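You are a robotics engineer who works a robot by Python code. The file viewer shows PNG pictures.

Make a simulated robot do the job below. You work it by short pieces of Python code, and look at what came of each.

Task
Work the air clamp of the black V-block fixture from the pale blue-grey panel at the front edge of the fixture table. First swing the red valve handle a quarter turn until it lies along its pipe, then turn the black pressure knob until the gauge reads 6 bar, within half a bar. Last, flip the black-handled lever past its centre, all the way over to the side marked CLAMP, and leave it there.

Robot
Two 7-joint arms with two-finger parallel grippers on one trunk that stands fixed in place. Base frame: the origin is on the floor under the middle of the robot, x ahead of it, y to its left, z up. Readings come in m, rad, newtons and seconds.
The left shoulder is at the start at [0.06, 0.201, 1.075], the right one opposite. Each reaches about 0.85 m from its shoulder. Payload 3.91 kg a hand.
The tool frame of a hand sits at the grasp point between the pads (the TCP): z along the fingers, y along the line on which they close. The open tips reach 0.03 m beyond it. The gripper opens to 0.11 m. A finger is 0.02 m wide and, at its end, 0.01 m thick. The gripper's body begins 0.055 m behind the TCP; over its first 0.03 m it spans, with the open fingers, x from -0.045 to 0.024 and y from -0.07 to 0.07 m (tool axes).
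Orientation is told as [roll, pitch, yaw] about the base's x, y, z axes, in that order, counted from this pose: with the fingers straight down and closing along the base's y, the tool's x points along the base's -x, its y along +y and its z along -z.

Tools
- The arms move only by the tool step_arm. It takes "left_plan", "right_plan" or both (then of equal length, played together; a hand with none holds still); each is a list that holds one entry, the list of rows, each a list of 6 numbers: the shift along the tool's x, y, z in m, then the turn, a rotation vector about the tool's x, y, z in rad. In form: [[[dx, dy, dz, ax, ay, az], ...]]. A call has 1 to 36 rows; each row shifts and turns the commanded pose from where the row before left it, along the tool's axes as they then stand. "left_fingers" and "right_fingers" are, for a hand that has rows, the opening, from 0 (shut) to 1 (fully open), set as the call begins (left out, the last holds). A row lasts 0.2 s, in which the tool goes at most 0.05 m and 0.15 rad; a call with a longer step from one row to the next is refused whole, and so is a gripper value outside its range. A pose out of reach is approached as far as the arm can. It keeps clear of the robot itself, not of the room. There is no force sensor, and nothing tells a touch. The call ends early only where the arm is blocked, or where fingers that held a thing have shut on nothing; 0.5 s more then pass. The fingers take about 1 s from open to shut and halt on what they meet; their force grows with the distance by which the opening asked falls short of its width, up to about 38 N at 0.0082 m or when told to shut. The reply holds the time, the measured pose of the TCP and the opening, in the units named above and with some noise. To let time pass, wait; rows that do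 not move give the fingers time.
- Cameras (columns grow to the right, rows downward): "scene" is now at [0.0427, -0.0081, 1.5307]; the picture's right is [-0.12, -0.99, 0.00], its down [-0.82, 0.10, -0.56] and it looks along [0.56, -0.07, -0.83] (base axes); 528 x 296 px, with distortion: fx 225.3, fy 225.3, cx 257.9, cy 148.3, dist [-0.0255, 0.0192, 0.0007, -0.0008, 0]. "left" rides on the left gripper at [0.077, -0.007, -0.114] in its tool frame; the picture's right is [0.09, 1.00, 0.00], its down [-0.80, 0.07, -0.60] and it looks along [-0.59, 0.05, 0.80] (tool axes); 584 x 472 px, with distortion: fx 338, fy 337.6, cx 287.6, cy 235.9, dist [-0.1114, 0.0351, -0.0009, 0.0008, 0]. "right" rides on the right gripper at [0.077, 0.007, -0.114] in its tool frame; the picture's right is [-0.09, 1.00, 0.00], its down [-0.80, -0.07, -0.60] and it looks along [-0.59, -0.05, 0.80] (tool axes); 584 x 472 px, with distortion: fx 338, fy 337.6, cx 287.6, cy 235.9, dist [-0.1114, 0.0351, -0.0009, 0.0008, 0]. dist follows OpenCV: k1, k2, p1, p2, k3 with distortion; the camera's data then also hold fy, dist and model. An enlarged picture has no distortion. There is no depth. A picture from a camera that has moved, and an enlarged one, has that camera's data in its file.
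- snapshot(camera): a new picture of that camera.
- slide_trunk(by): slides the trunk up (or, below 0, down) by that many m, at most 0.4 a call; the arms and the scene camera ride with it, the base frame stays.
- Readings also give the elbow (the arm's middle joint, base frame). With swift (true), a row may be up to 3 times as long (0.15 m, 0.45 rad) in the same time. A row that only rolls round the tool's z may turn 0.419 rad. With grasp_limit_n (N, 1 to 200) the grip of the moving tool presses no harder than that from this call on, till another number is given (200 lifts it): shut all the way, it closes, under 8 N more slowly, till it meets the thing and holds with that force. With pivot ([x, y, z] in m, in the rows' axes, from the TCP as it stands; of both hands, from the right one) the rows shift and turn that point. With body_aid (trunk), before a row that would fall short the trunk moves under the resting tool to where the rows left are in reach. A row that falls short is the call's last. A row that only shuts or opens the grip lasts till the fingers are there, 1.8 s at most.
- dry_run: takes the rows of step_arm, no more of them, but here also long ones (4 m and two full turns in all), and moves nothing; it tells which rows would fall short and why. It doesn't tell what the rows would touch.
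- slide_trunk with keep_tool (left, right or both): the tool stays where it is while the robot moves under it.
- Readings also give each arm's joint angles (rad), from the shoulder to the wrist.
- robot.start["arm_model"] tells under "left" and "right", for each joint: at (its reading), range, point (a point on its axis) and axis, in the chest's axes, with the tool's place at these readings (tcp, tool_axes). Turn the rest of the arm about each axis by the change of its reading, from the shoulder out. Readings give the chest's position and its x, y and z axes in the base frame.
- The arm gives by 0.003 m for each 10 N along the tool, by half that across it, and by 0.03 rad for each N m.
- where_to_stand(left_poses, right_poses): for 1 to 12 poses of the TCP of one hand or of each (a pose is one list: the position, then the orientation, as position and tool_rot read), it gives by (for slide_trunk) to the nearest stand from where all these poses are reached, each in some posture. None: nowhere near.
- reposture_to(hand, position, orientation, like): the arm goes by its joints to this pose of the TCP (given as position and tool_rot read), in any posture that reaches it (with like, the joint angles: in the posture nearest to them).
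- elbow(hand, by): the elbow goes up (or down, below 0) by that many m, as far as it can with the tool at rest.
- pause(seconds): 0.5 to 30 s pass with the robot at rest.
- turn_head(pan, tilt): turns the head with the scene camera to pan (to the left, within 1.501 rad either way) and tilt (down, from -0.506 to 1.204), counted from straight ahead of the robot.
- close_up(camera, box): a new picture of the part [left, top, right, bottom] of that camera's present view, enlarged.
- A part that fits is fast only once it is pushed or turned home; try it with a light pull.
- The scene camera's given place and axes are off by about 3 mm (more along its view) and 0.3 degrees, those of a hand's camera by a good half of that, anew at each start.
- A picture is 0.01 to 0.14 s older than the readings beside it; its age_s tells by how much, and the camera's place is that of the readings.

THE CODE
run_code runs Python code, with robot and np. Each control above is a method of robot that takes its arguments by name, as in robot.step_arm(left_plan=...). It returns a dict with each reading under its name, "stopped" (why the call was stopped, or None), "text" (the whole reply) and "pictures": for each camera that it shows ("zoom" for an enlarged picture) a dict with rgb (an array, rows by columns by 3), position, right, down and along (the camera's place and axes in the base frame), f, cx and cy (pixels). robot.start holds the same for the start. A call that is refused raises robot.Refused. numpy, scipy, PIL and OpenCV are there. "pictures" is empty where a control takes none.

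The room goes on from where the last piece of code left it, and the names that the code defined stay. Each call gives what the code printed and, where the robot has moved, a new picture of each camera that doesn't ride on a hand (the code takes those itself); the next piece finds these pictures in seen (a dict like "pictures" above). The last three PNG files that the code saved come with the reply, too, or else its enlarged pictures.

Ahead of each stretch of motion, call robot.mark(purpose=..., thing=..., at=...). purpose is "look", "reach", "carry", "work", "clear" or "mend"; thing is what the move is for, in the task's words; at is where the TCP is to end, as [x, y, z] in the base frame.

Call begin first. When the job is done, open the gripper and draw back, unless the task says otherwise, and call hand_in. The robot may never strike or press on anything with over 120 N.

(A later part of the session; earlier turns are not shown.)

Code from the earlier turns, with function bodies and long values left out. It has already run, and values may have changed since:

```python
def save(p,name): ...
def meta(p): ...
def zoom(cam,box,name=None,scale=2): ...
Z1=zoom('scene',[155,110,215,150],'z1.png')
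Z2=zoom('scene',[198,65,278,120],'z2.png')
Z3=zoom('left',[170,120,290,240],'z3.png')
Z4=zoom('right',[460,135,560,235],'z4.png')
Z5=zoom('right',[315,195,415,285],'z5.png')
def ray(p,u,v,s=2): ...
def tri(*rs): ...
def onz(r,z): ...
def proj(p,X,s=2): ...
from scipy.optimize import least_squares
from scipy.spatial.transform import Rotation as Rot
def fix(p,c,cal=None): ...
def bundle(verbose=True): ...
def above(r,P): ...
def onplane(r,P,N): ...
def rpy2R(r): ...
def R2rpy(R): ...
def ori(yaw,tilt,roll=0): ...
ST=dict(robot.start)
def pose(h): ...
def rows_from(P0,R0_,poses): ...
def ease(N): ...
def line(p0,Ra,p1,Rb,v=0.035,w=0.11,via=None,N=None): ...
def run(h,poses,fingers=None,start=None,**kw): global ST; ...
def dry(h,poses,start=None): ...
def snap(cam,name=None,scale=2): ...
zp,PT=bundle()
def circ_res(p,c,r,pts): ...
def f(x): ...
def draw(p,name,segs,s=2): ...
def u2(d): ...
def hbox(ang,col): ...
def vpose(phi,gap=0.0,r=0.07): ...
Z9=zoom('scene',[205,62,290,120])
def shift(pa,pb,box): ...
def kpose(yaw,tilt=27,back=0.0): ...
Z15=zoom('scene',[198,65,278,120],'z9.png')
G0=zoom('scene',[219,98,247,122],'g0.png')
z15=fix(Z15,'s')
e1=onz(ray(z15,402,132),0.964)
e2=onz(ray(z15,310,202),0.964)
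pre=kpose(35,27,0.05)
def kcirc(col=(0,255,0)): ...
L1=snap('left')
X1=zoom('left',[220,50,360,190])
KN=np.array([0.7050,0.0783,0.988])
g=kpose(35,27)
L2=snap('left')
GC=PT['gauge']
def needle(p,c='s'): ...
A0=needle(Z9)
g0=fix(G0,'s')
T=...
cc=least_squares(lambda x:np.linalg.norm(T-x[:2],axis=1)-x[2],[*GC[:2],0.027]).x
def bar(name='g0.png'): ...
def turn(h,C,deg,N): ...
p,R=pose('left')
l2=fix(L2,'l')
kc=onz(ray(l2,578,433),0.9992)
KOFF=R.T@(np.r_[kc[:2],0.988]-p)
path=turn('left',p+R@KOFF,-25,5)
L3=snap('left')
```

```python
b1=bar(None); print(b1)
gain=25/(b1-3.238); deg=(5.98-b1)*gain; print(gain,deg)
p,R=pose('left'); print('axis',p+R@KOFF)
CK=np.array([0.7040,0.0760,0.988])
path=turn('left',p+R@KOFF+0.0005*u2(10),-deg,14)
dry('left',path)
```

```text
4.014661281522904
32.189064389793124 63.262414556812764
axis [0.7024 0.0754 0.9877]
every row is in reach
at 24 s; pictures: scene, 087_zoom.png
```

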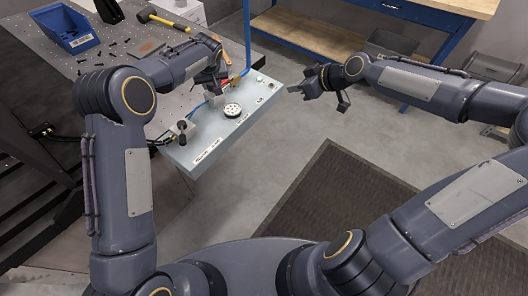

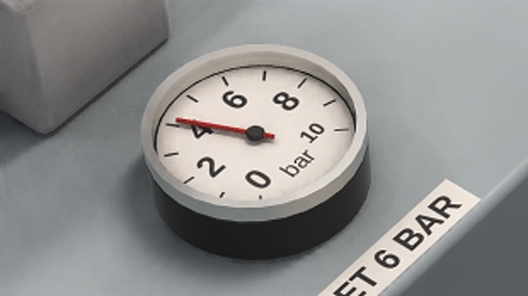

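```python
path=turn('left',p+R@KOFF+0.0005*u2(10),-62,12)
robot.mark(purpose='work',thing='black pressure knob',at=[float(x) for x in path[-1][0]])
r=run('left',path)
print(bar(None))
ST.update(robot.pause(seconds=1.0))
print(bar())
L3=snap('left'); draw(fix(L3,'l'),'l1.png',kcirc())
```

```text
left t 27.2 stopped None pos [0.6994 0.0815 1.0021] err mm [-0.4  2.2  0.4] rot err deg [-0.21 -0.1  -0.02] open 0.0397 q [0.061, 1.058, 0.506, 0.86, -0.525, 1.026, -0.599] chest [0.0033, -0.001, 1.0799]
5.985046672600581
6.1374007503421675
at 29 s; pictures: scene, g0.png, l1.png
```

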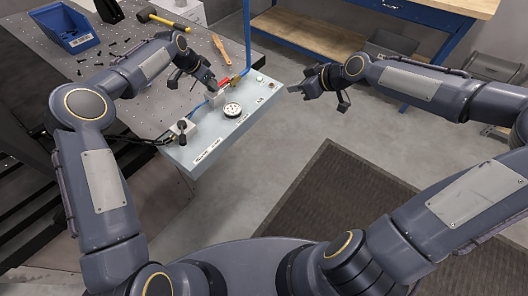

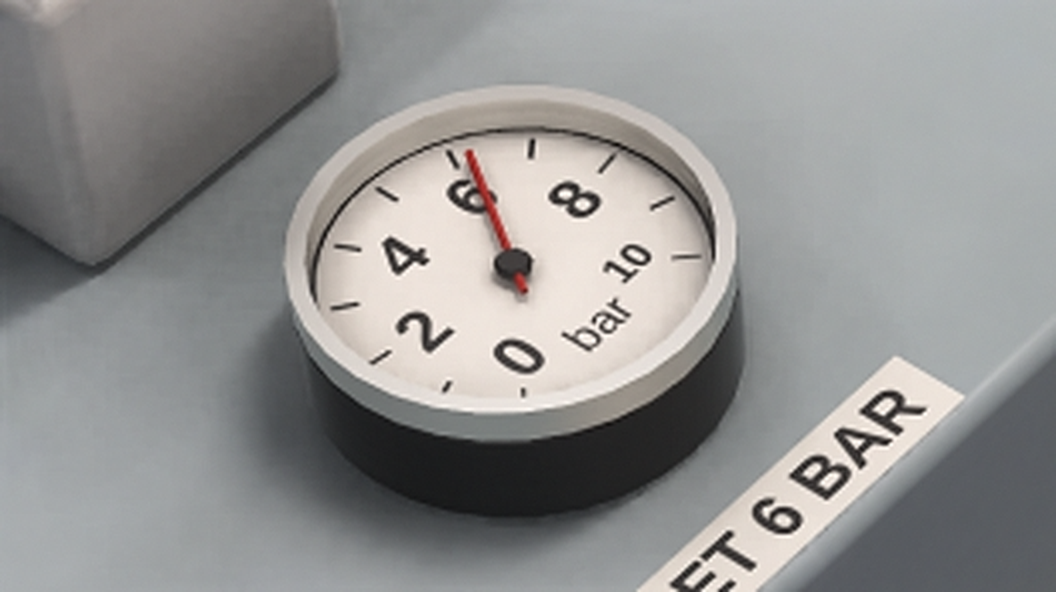

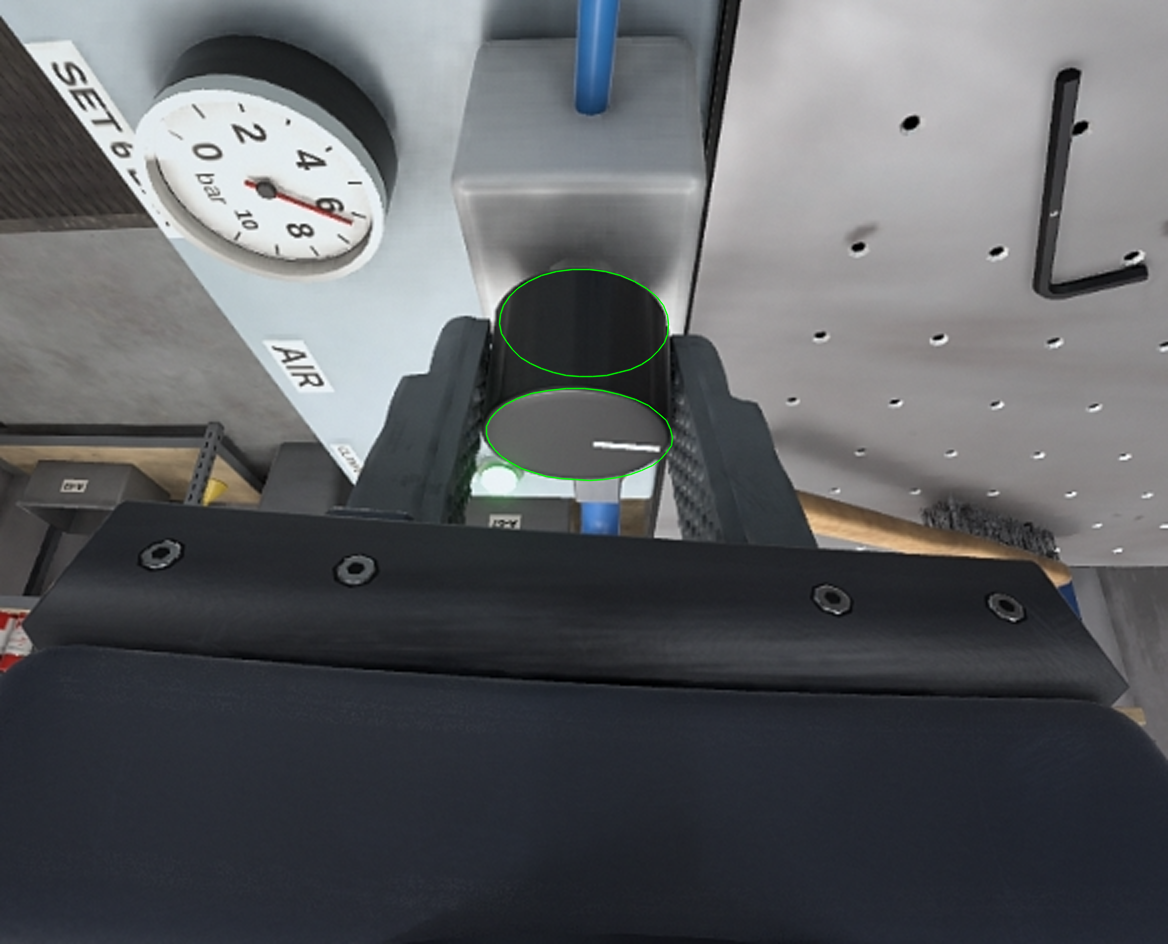

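```python
print(bar(None))
HUB=PT['hub'].copy(); TIP=PT['tip'].copy()
LA=np.degrees(np.arctan2(*(TIP-HUB)[1::-1])); LL=np.linalg.norm((TIP-HUB)[:2]); print(LA,LL)
inner=tri(ray(fix(Z1,'s'),497,388),ray(fix(Z3,'l'),521,452),ray(fix(Z4,'r'),628,411)); print(inner,np.linalg.norm((inner[0]-HUB)[:2]))
sl=(TIP[2]-inner[0][2])/(LL-np.linalg.norm((inner[0]-HUB)[:2])); print(np.degrees(np.arctan(sl)))
def lpt(r_,ang): return np.r_[HUB[:2],TIP[2]-(LL-r_)*sl]+r_*u2(ang)
def lmodel(ang,col=(0,255,0)):
    t=u2(ang+90); return [([lpt(0,ang),lpt(LL,ang)],col),([lpt(.06,ang)+.011*t,lpt(.099,ang)+.011*t,lpt(.099,ang)-.011*t,lpt(.06,ang)-.011*t,lpt(.06,ang)+.011*t],col),([HUB+0.016*u2(x) for x in range(0,361,15)],col)]
draw(fix(Z3,'l'),'z3.png',lmodel(LA))
def lpose(ang,back=0.0,tilt=8):
    R=ori(ang+180,tilt); return lpt(0.08,ang)-(0.012+back)*R[:,2],R
p,R=pose('left')
up=(p-0.04*R[:,2],R)
pre=lpose(LA,0.06)
pathL=line(p,R,*up,N=3)+line(*up,*pre,via=[0.57,0.16,1.14])
dry('left',pathL+[lpose(LA+x) for x in range(0,81,10)])
```

```text
6.135013646815345
-169.86152470328932 0.10389455375638823
(array([0.4938, 0.1739, 0.968 ]), array([0.0005, 0.0004, 0.0001])) 0.06411062844009909
13.205118799498281
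every row is in reach
at 29 s; pictures: scene, z3.png
```

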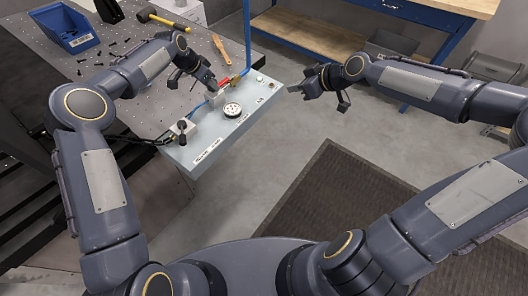

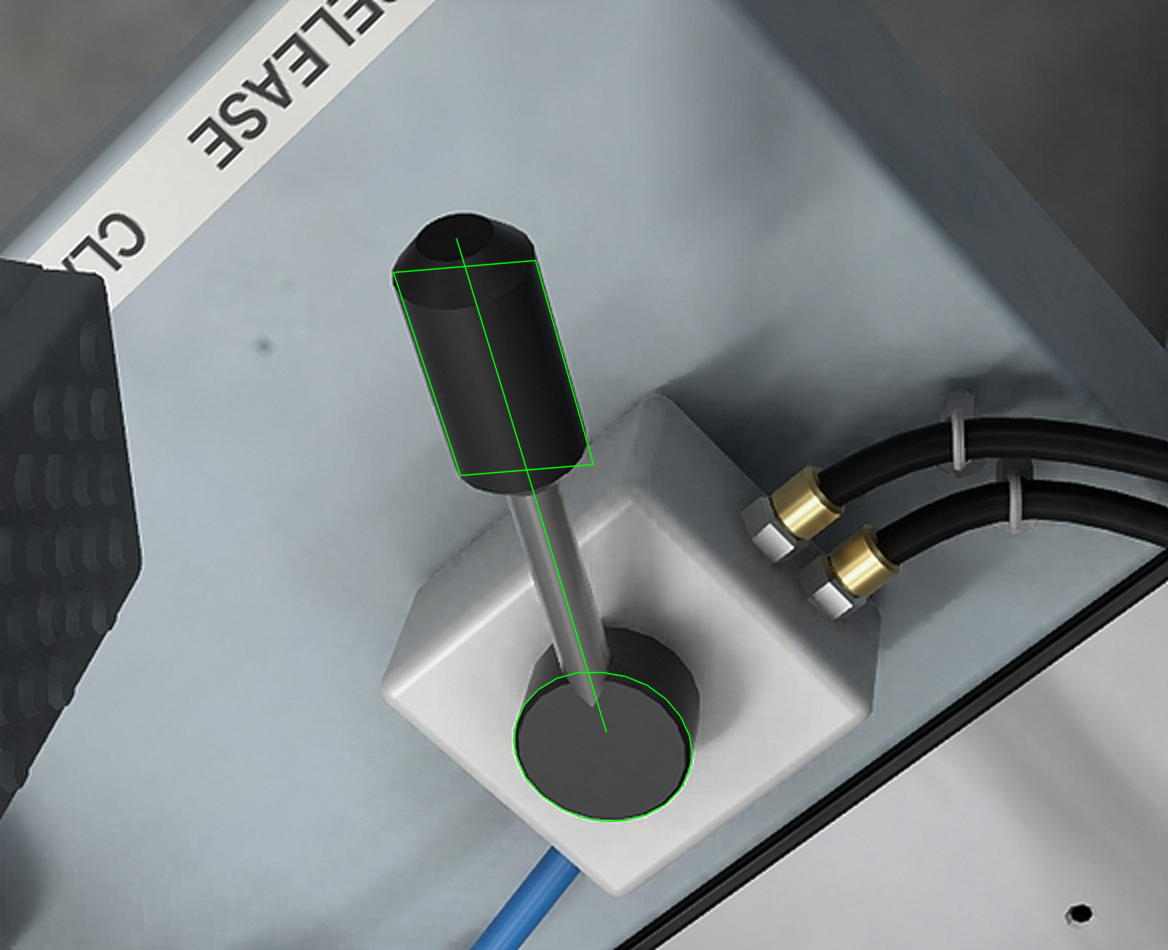

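```python
robot.mark(purpose='clear',thing='black pressure knob',at=[float(x) for x in pose('left')[0]])
r=run('left',[pose('left')],fingers=0.55)
p,R=pose('left')
P=[p,p-0.13*R[:,2],pre[0]-0.06*pre[1][:,2],pre[0]]
rv=Rot.from_matrix(R.T@pre[1]).as_rotvec(); path=[]
for s in ease(15):
    q=(1-s)**3*P[0]+3*s*(1-s)**2*P[1]+3*s*s*(1-s)*P[2]+s**3*P[3]
    w=np.clip((s-0.1)/0.9,0,1)
    path.append((q,R@Rot.from_rotvec(rv*w).as_matrix()))
assert r['left_opening']>0.055
robot.mark(purpose='reach',thing='black-handled lever',at=[float(x) for x in pre[0]])
r=run('left',path)
print(bar())
L4=snap('left'); draw(fix(L4,'l'),'l1.png',lmodel(LA))
```

```text
left t 29.8 stopped None pos [0.6987 0.0806 1.0026] err mm [-0.7 -0.9  0.5] rot err deg [ 0.14  0.11 -0.23] open 0.0609 q [0.061, 1.056, 0.506, 0.864, -0.524, 1.028, -0.6] chest [0.003, 0.0002, 1.0793]
left t 33.2 stopped None pos [0.4696 0.1687 1.0438] err mm [ 1.3 -0.3  0.8] rot err deg [-0.25  0.11  0.37] open 0.0609 q [-0.068, 0.393, 0.218, 1.752, -0.562, 1.038, 0.724] chest [0.0016, 0.0, 1.0779]
6.1489492784606945
at 33 s; pictures: scene, g0.png, l1.png
```

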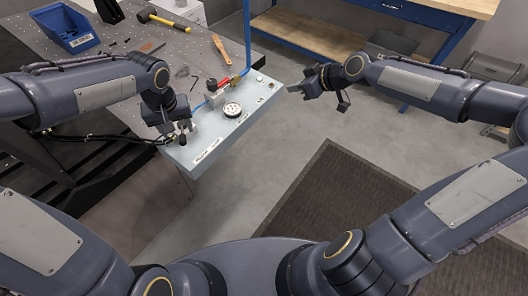

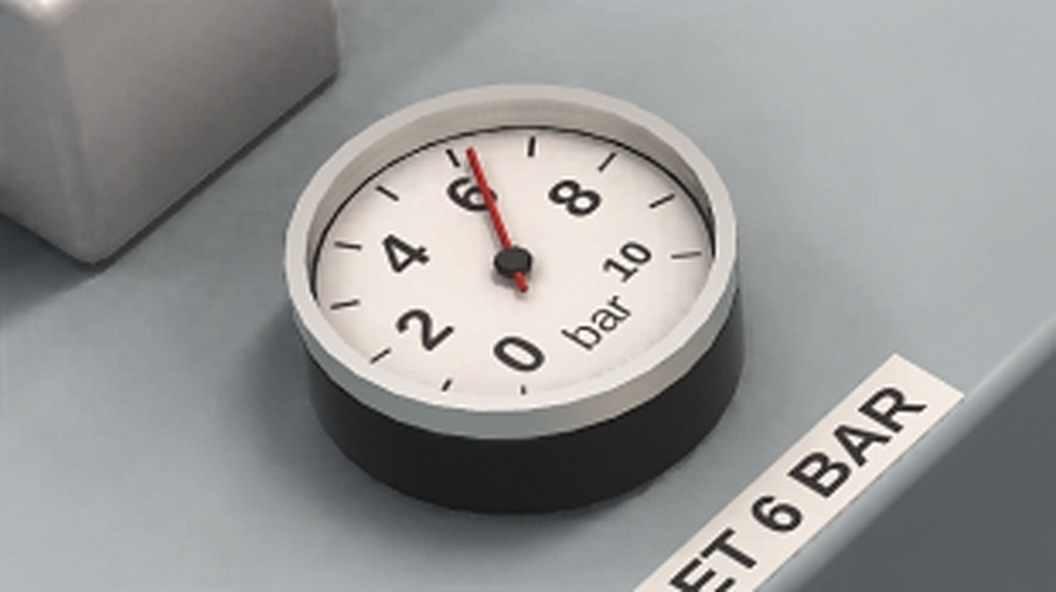

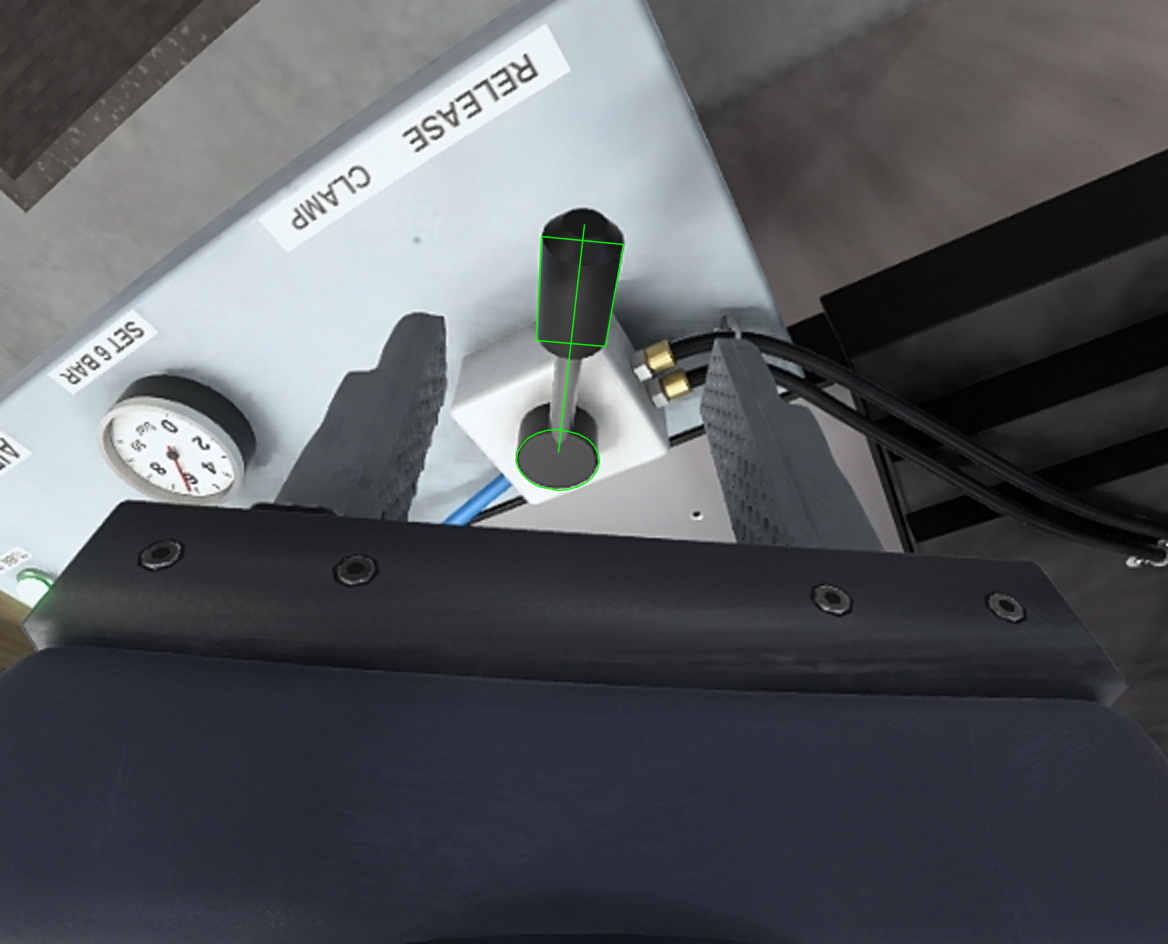

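```python
g=lpose(LA)
robot.mark(purpose='reach',thing='black-handled lever',at=[float(x) for x in g[0]])
r=run('left',line(*pose('left'),*g,N=5))
p,R=pose('left'); print('tool err',R.T@(p-g[0]))
if np.linalg.norm(p-g[0])<0.004:
    r=run('left',[pose('left')],fingers=0.0,grasp_limit_n=20)
L5=snap('left'); draw(fix(L5,'l'),'l1.png',lmodel(LA))
Z17=zoom('scene',[150,100,230,165],'z9.png')
```

```text
left t 34.7 stopped None pos [0.4755 0.1702 0.982 ] err mm [-1.1 -0.3 -1.6] rot err deg [0.26 0.14 0.16] open 0.0609 q [-0.058, 0.499, 0.164, 1.812, -0.637, 0.878, 0.78] chest [0.0016, 0.0, 1.0779]
tool err [ 0.0013 -0.0001  0.0014]
left t 37.0 stopped None pos [0.4748 0.1697 0.9817] err mm [-0.7 -0.5 -0.3] rot err deg [ 0.12 -0.04 -0.33] open 0.0215 q [-0.058, 0.501, 0.164, 1.81, -0.637, 0.878, 0.775] chest [0.0015, -0.0002, 1.078]
at 37 s; pictures: scene, l1.png, z9.png
```

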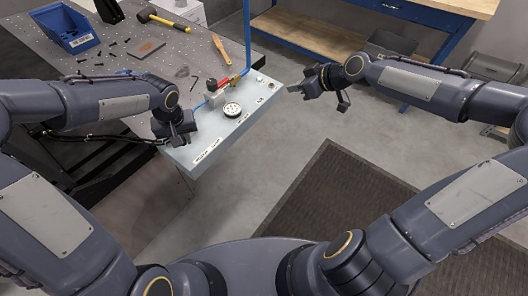

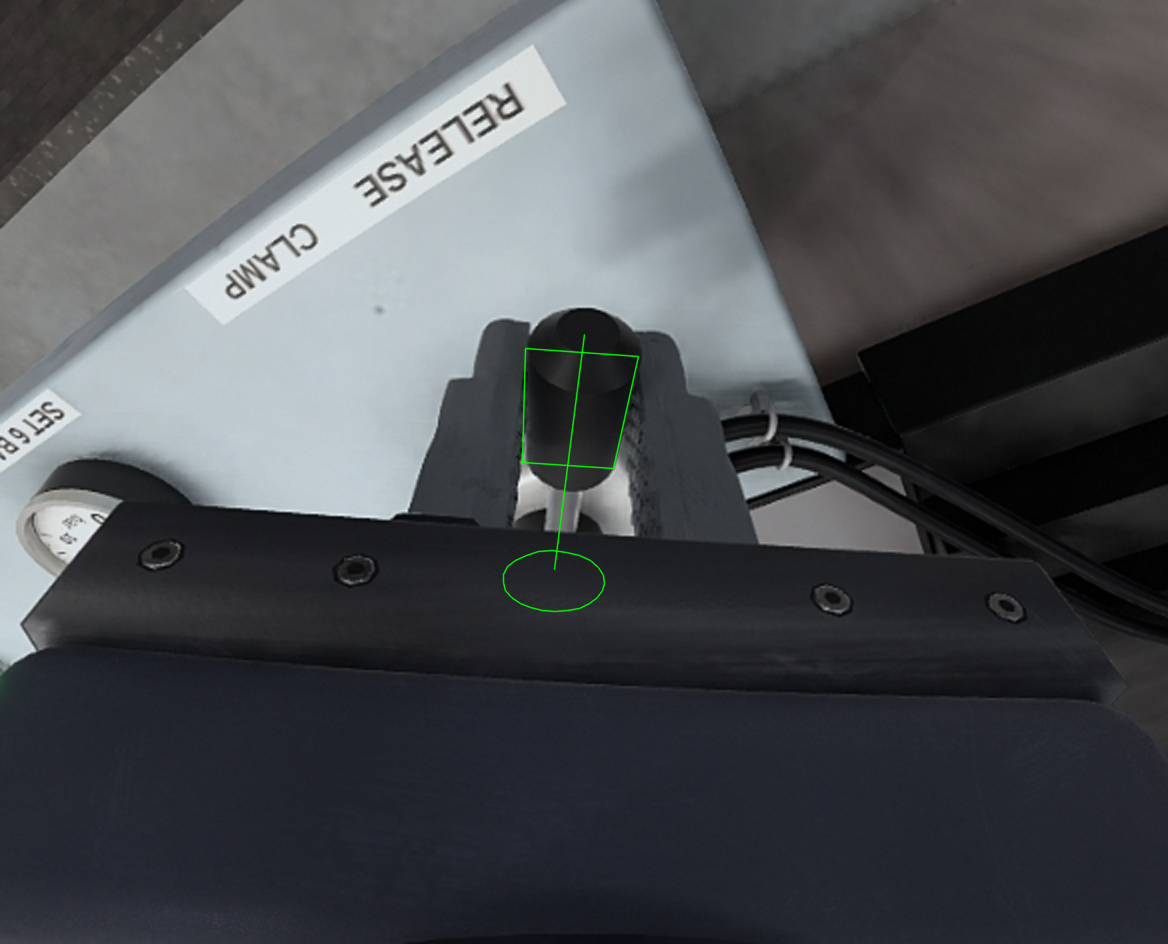

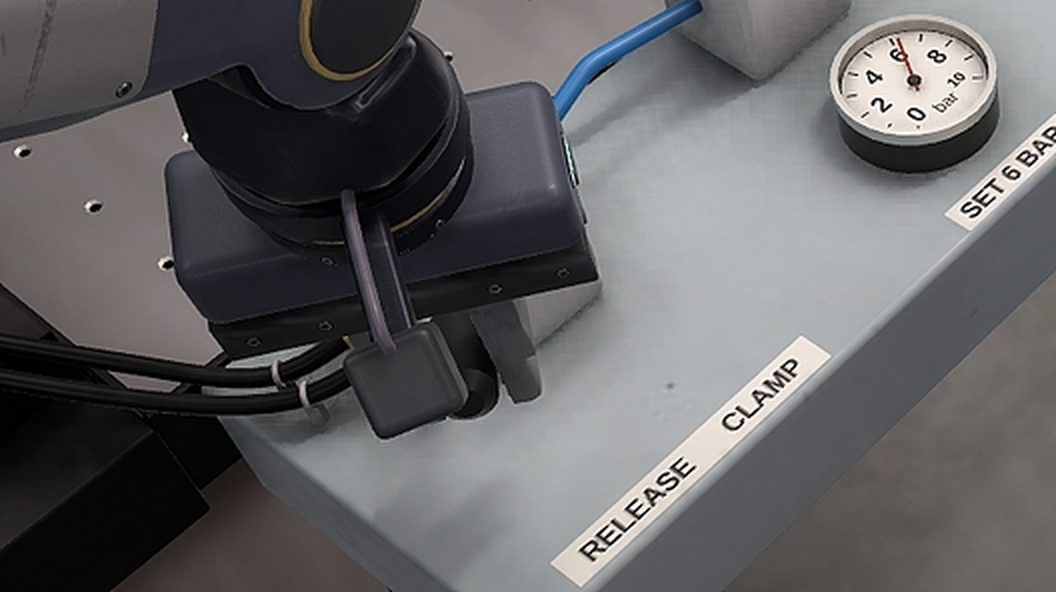

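```python
pL0,RL0=pose('left')
path=turn('left',HUB-np.array([0.0005,0.0003,0]),70,14)
robot.mark(purpose='work',thing='black-handled lever',at=[float(x) for x in path[-1][0]])
r=run('left',path)
L6=snap('left'); draw(fix(L6,'l'),'l1.png',lmodel(LA+70))
Z18=zoom('scene',[160,60,290,165],'z9.png')
R6=snap('right','r4.png')
```

```text
left t 40.2 stopped None pos [0.5427 0.101  0.9833] err mm [ 0.2 -1.7  1.6] rot err deg [-0.19 -0.08 -0.06] open 0.0215 q [-0.353, 0.808, -0.063, 1.363, -0.464, 1.15, 1.929] chest [0.0032, -0.0016, 1.0802]
at 40 s; pictures: scene, l1.png, z9.png, r4.png
```

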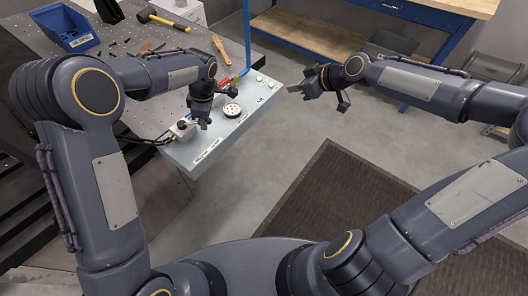

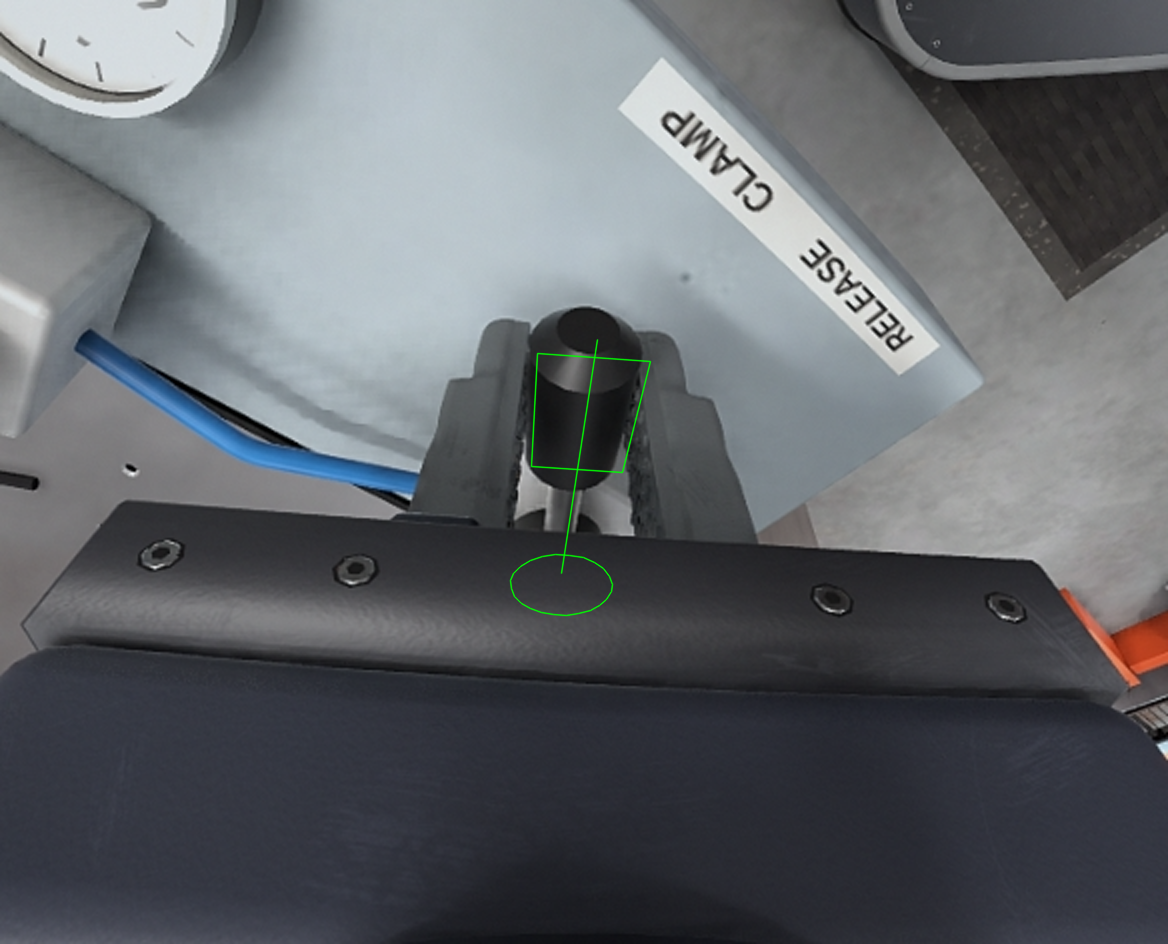

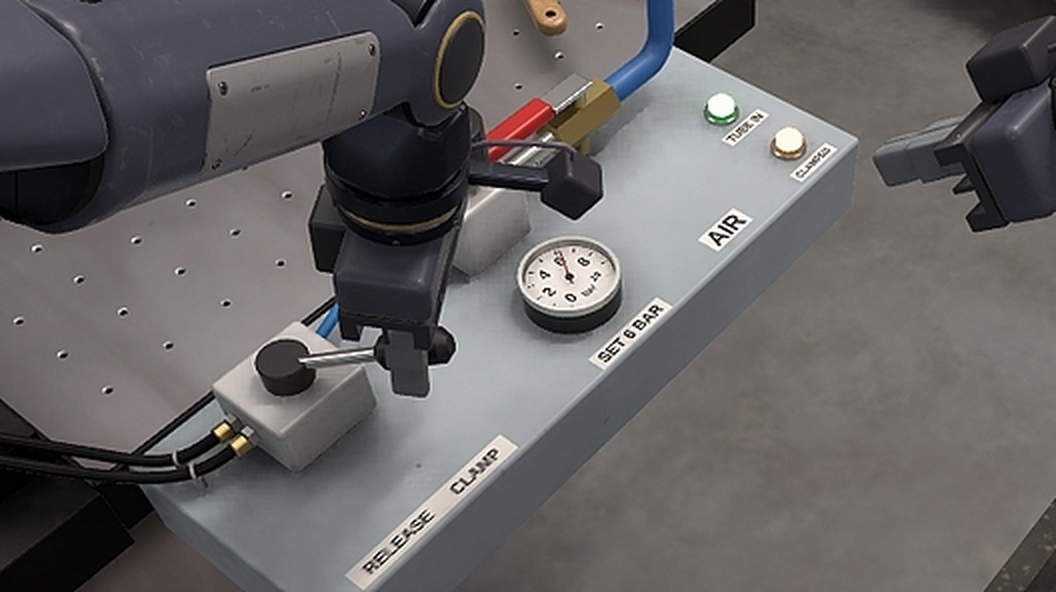

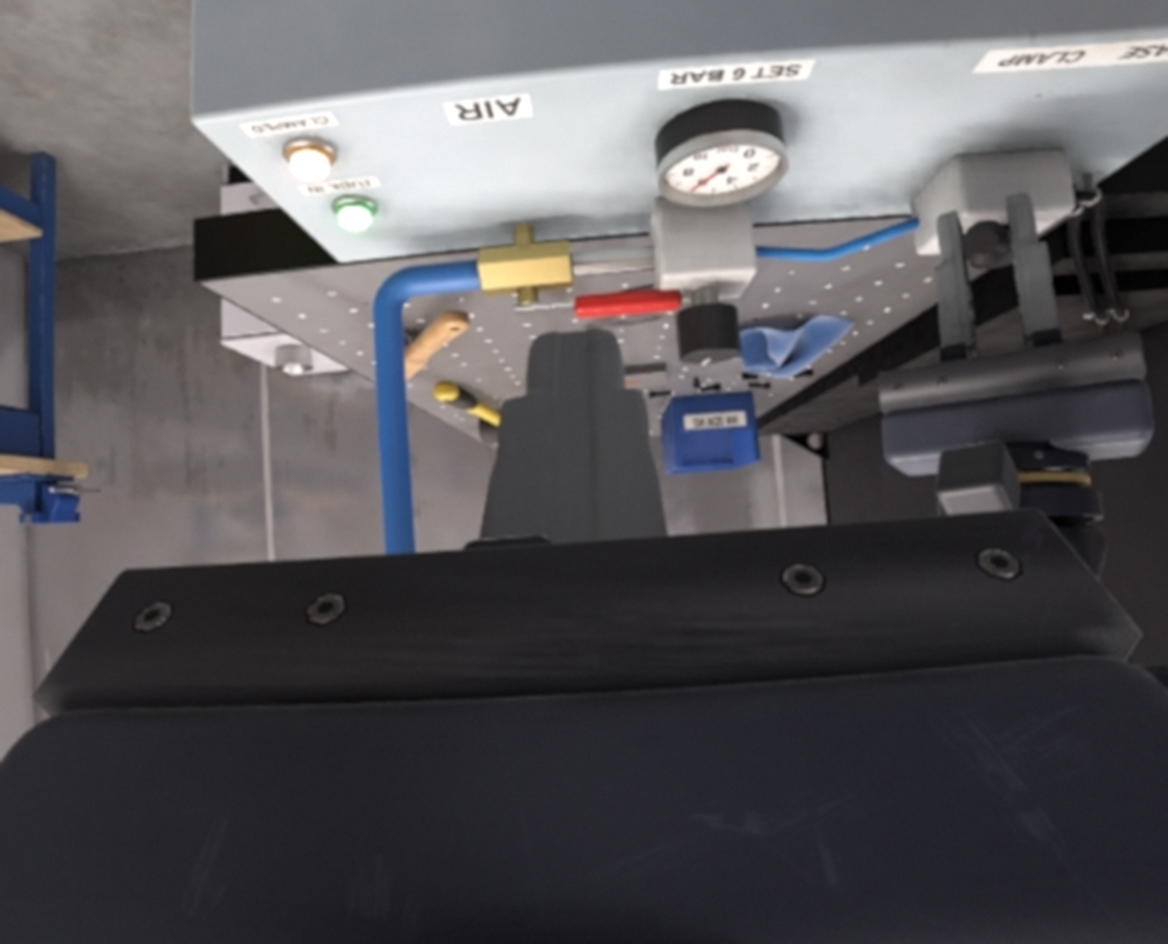

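```python
robot.mark(purpose='clear',thing='black-handled lever',at=[float(x) for x in pose('left')[0]])
r=run('left',[pose('left')],fingers=0.55)
L7=snap('left'); draw(fix(L7,'l'),'l1.png',lmodel(LA+70))
Z19=zoom('scene',[165,105,225,145]); draw(fix(Z19,'s'),'z9.png',lmodel(LA+70))
```

```text
left t 41.2 stopped None pos [0.5429 0.1043 0.9837] err mm [0.2 3.3 0.4] rot err deg [0.14 0.15 0.08] open 0.0608 q [-0.351, 0.805, -0.063, 1.365, -0.464, 1.152, 1.927] chest [0.0023, -0.0015, 1.0796]
at 41 s; pictures: scene, l1.png, z9.png
```

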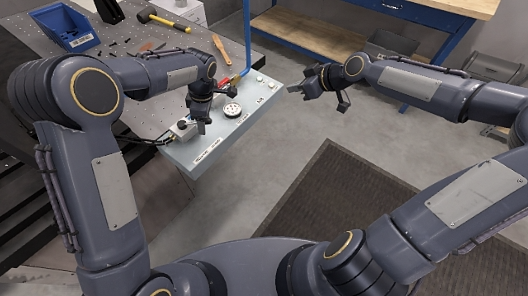

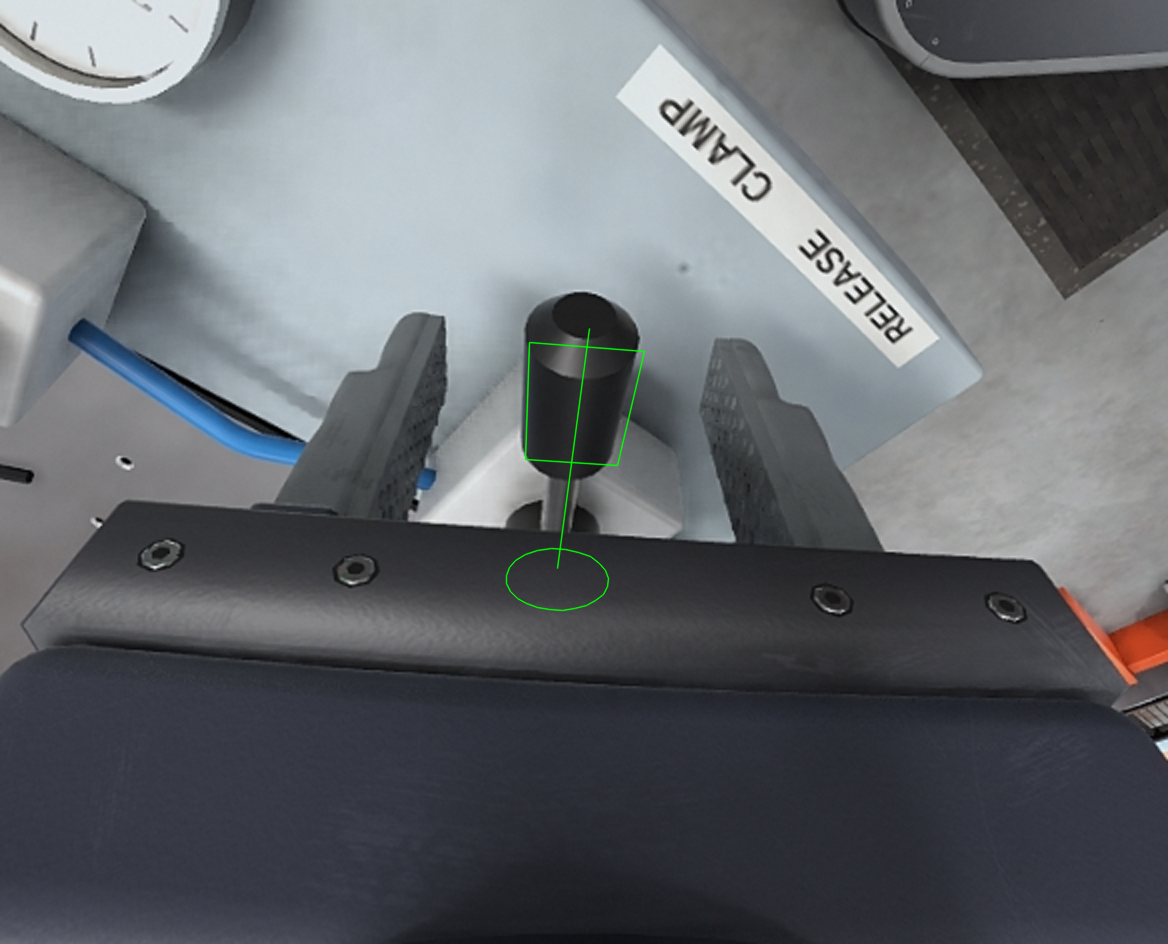

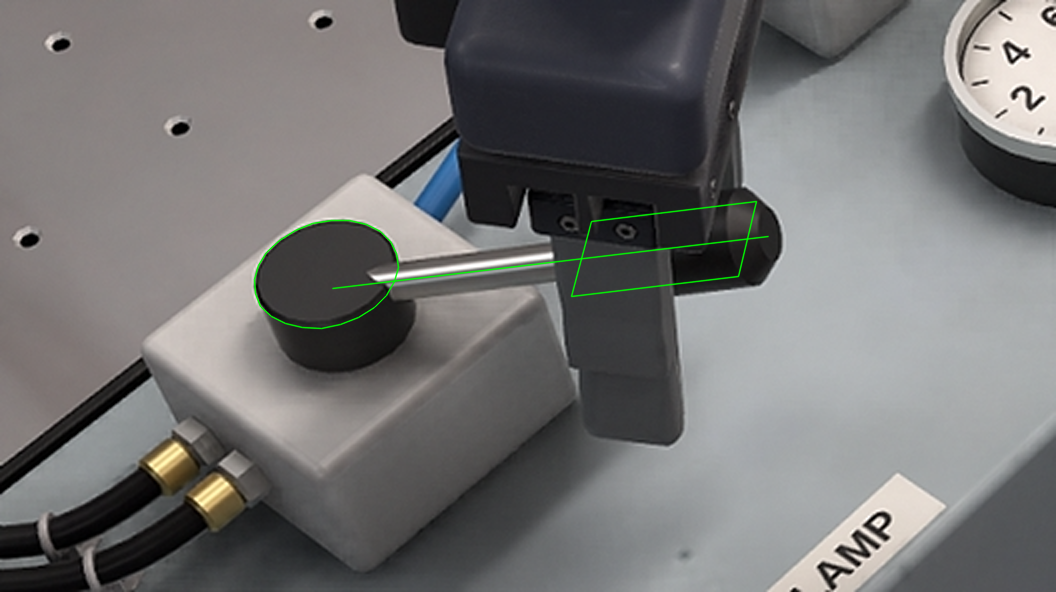

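```python
p,R=pose('left'); tgt=np.array([0.42,0.19,1.17]); Rt=ori(40,5)
rv=Rot.from_matrix(R.T@Rt).as_rotvec(); c=p-0.16*R[:,2]; path=[]
for s in ease(10):
    path.append(((1-s)**2*p+2*s*(1-s)*c+s*s*tgt,R@Rot.from_rotvec(rv*np.clip((s-0.15)/0.85,0,1)).as_matrix()))
robot.mark(purpose='clear',thing='black-handled lever',at=[float(x) for x in tgt])
r=run('left',path,right_plan=[[[0.0]*6]*len(path)],right_fingers=1.0)
print(r['right_opening'],bar())
Z20=zoom('scene',[160,60,290,165]); draw(fix(Z20,'s'),'z9.png',[])
Z21=zoom('scene',[165,65,260,140]); draw(fix(Z21,'s'),'z10.png',lmodel(LA+70)+hbox(135.3,(0,255,0)))
```

```text
left t 44.3 stopped None pos [0.4208 0.189  1.1689] err mm [ 0.8 -1.  -1.1] rot err deg [-0.21  0.07  0.33] open 0.0608 q [-0.286, 0.18, 0.063, 1.599, -0.415, 1.45, 1.11] chest [0.0018, -0.0012, 1.0795]
0.11 6.150731434542394
at 44 s; pictures: scene, g0.png, z9.png, z10.png
```

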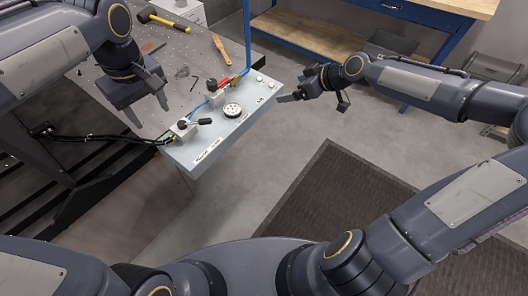

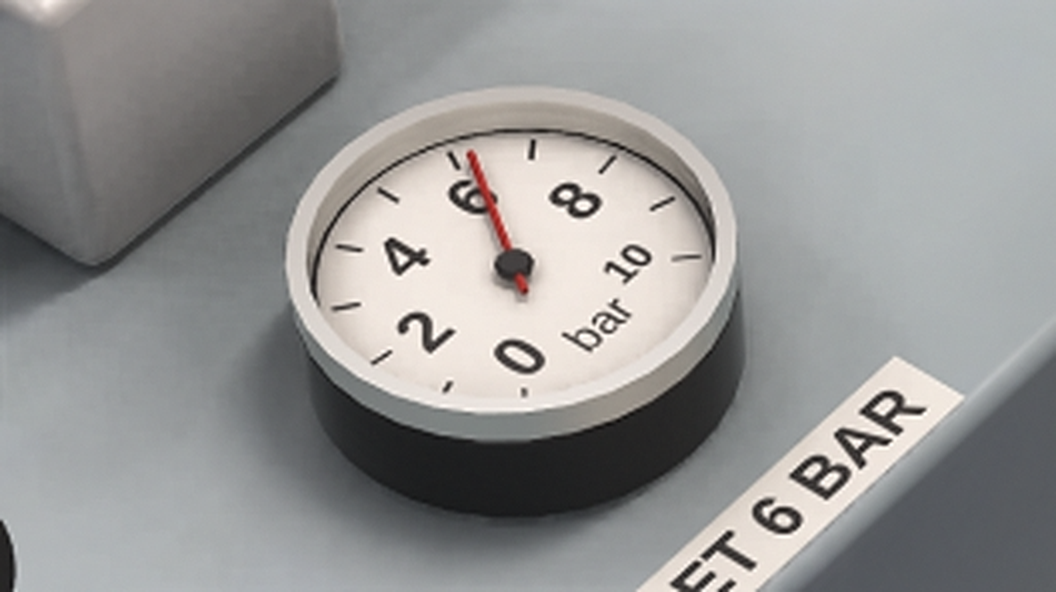

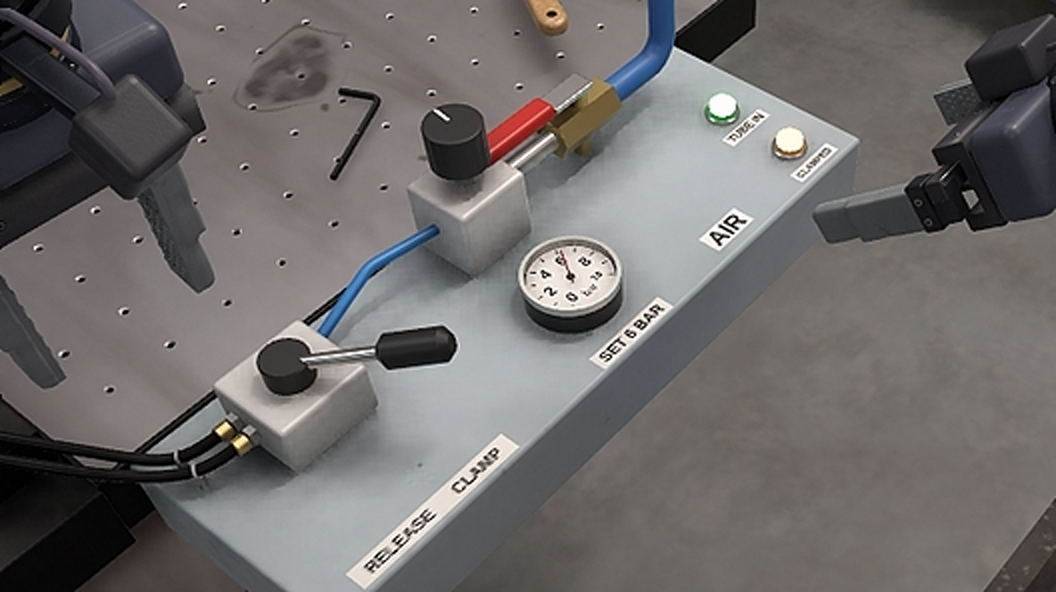

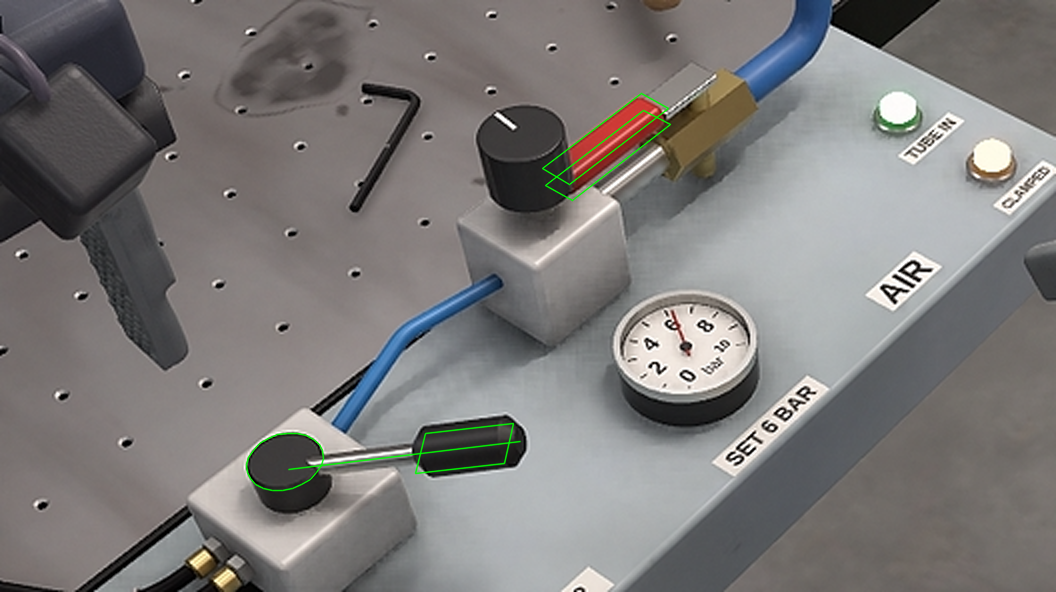

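Request:
hand_in()

```text
Handed in.
```

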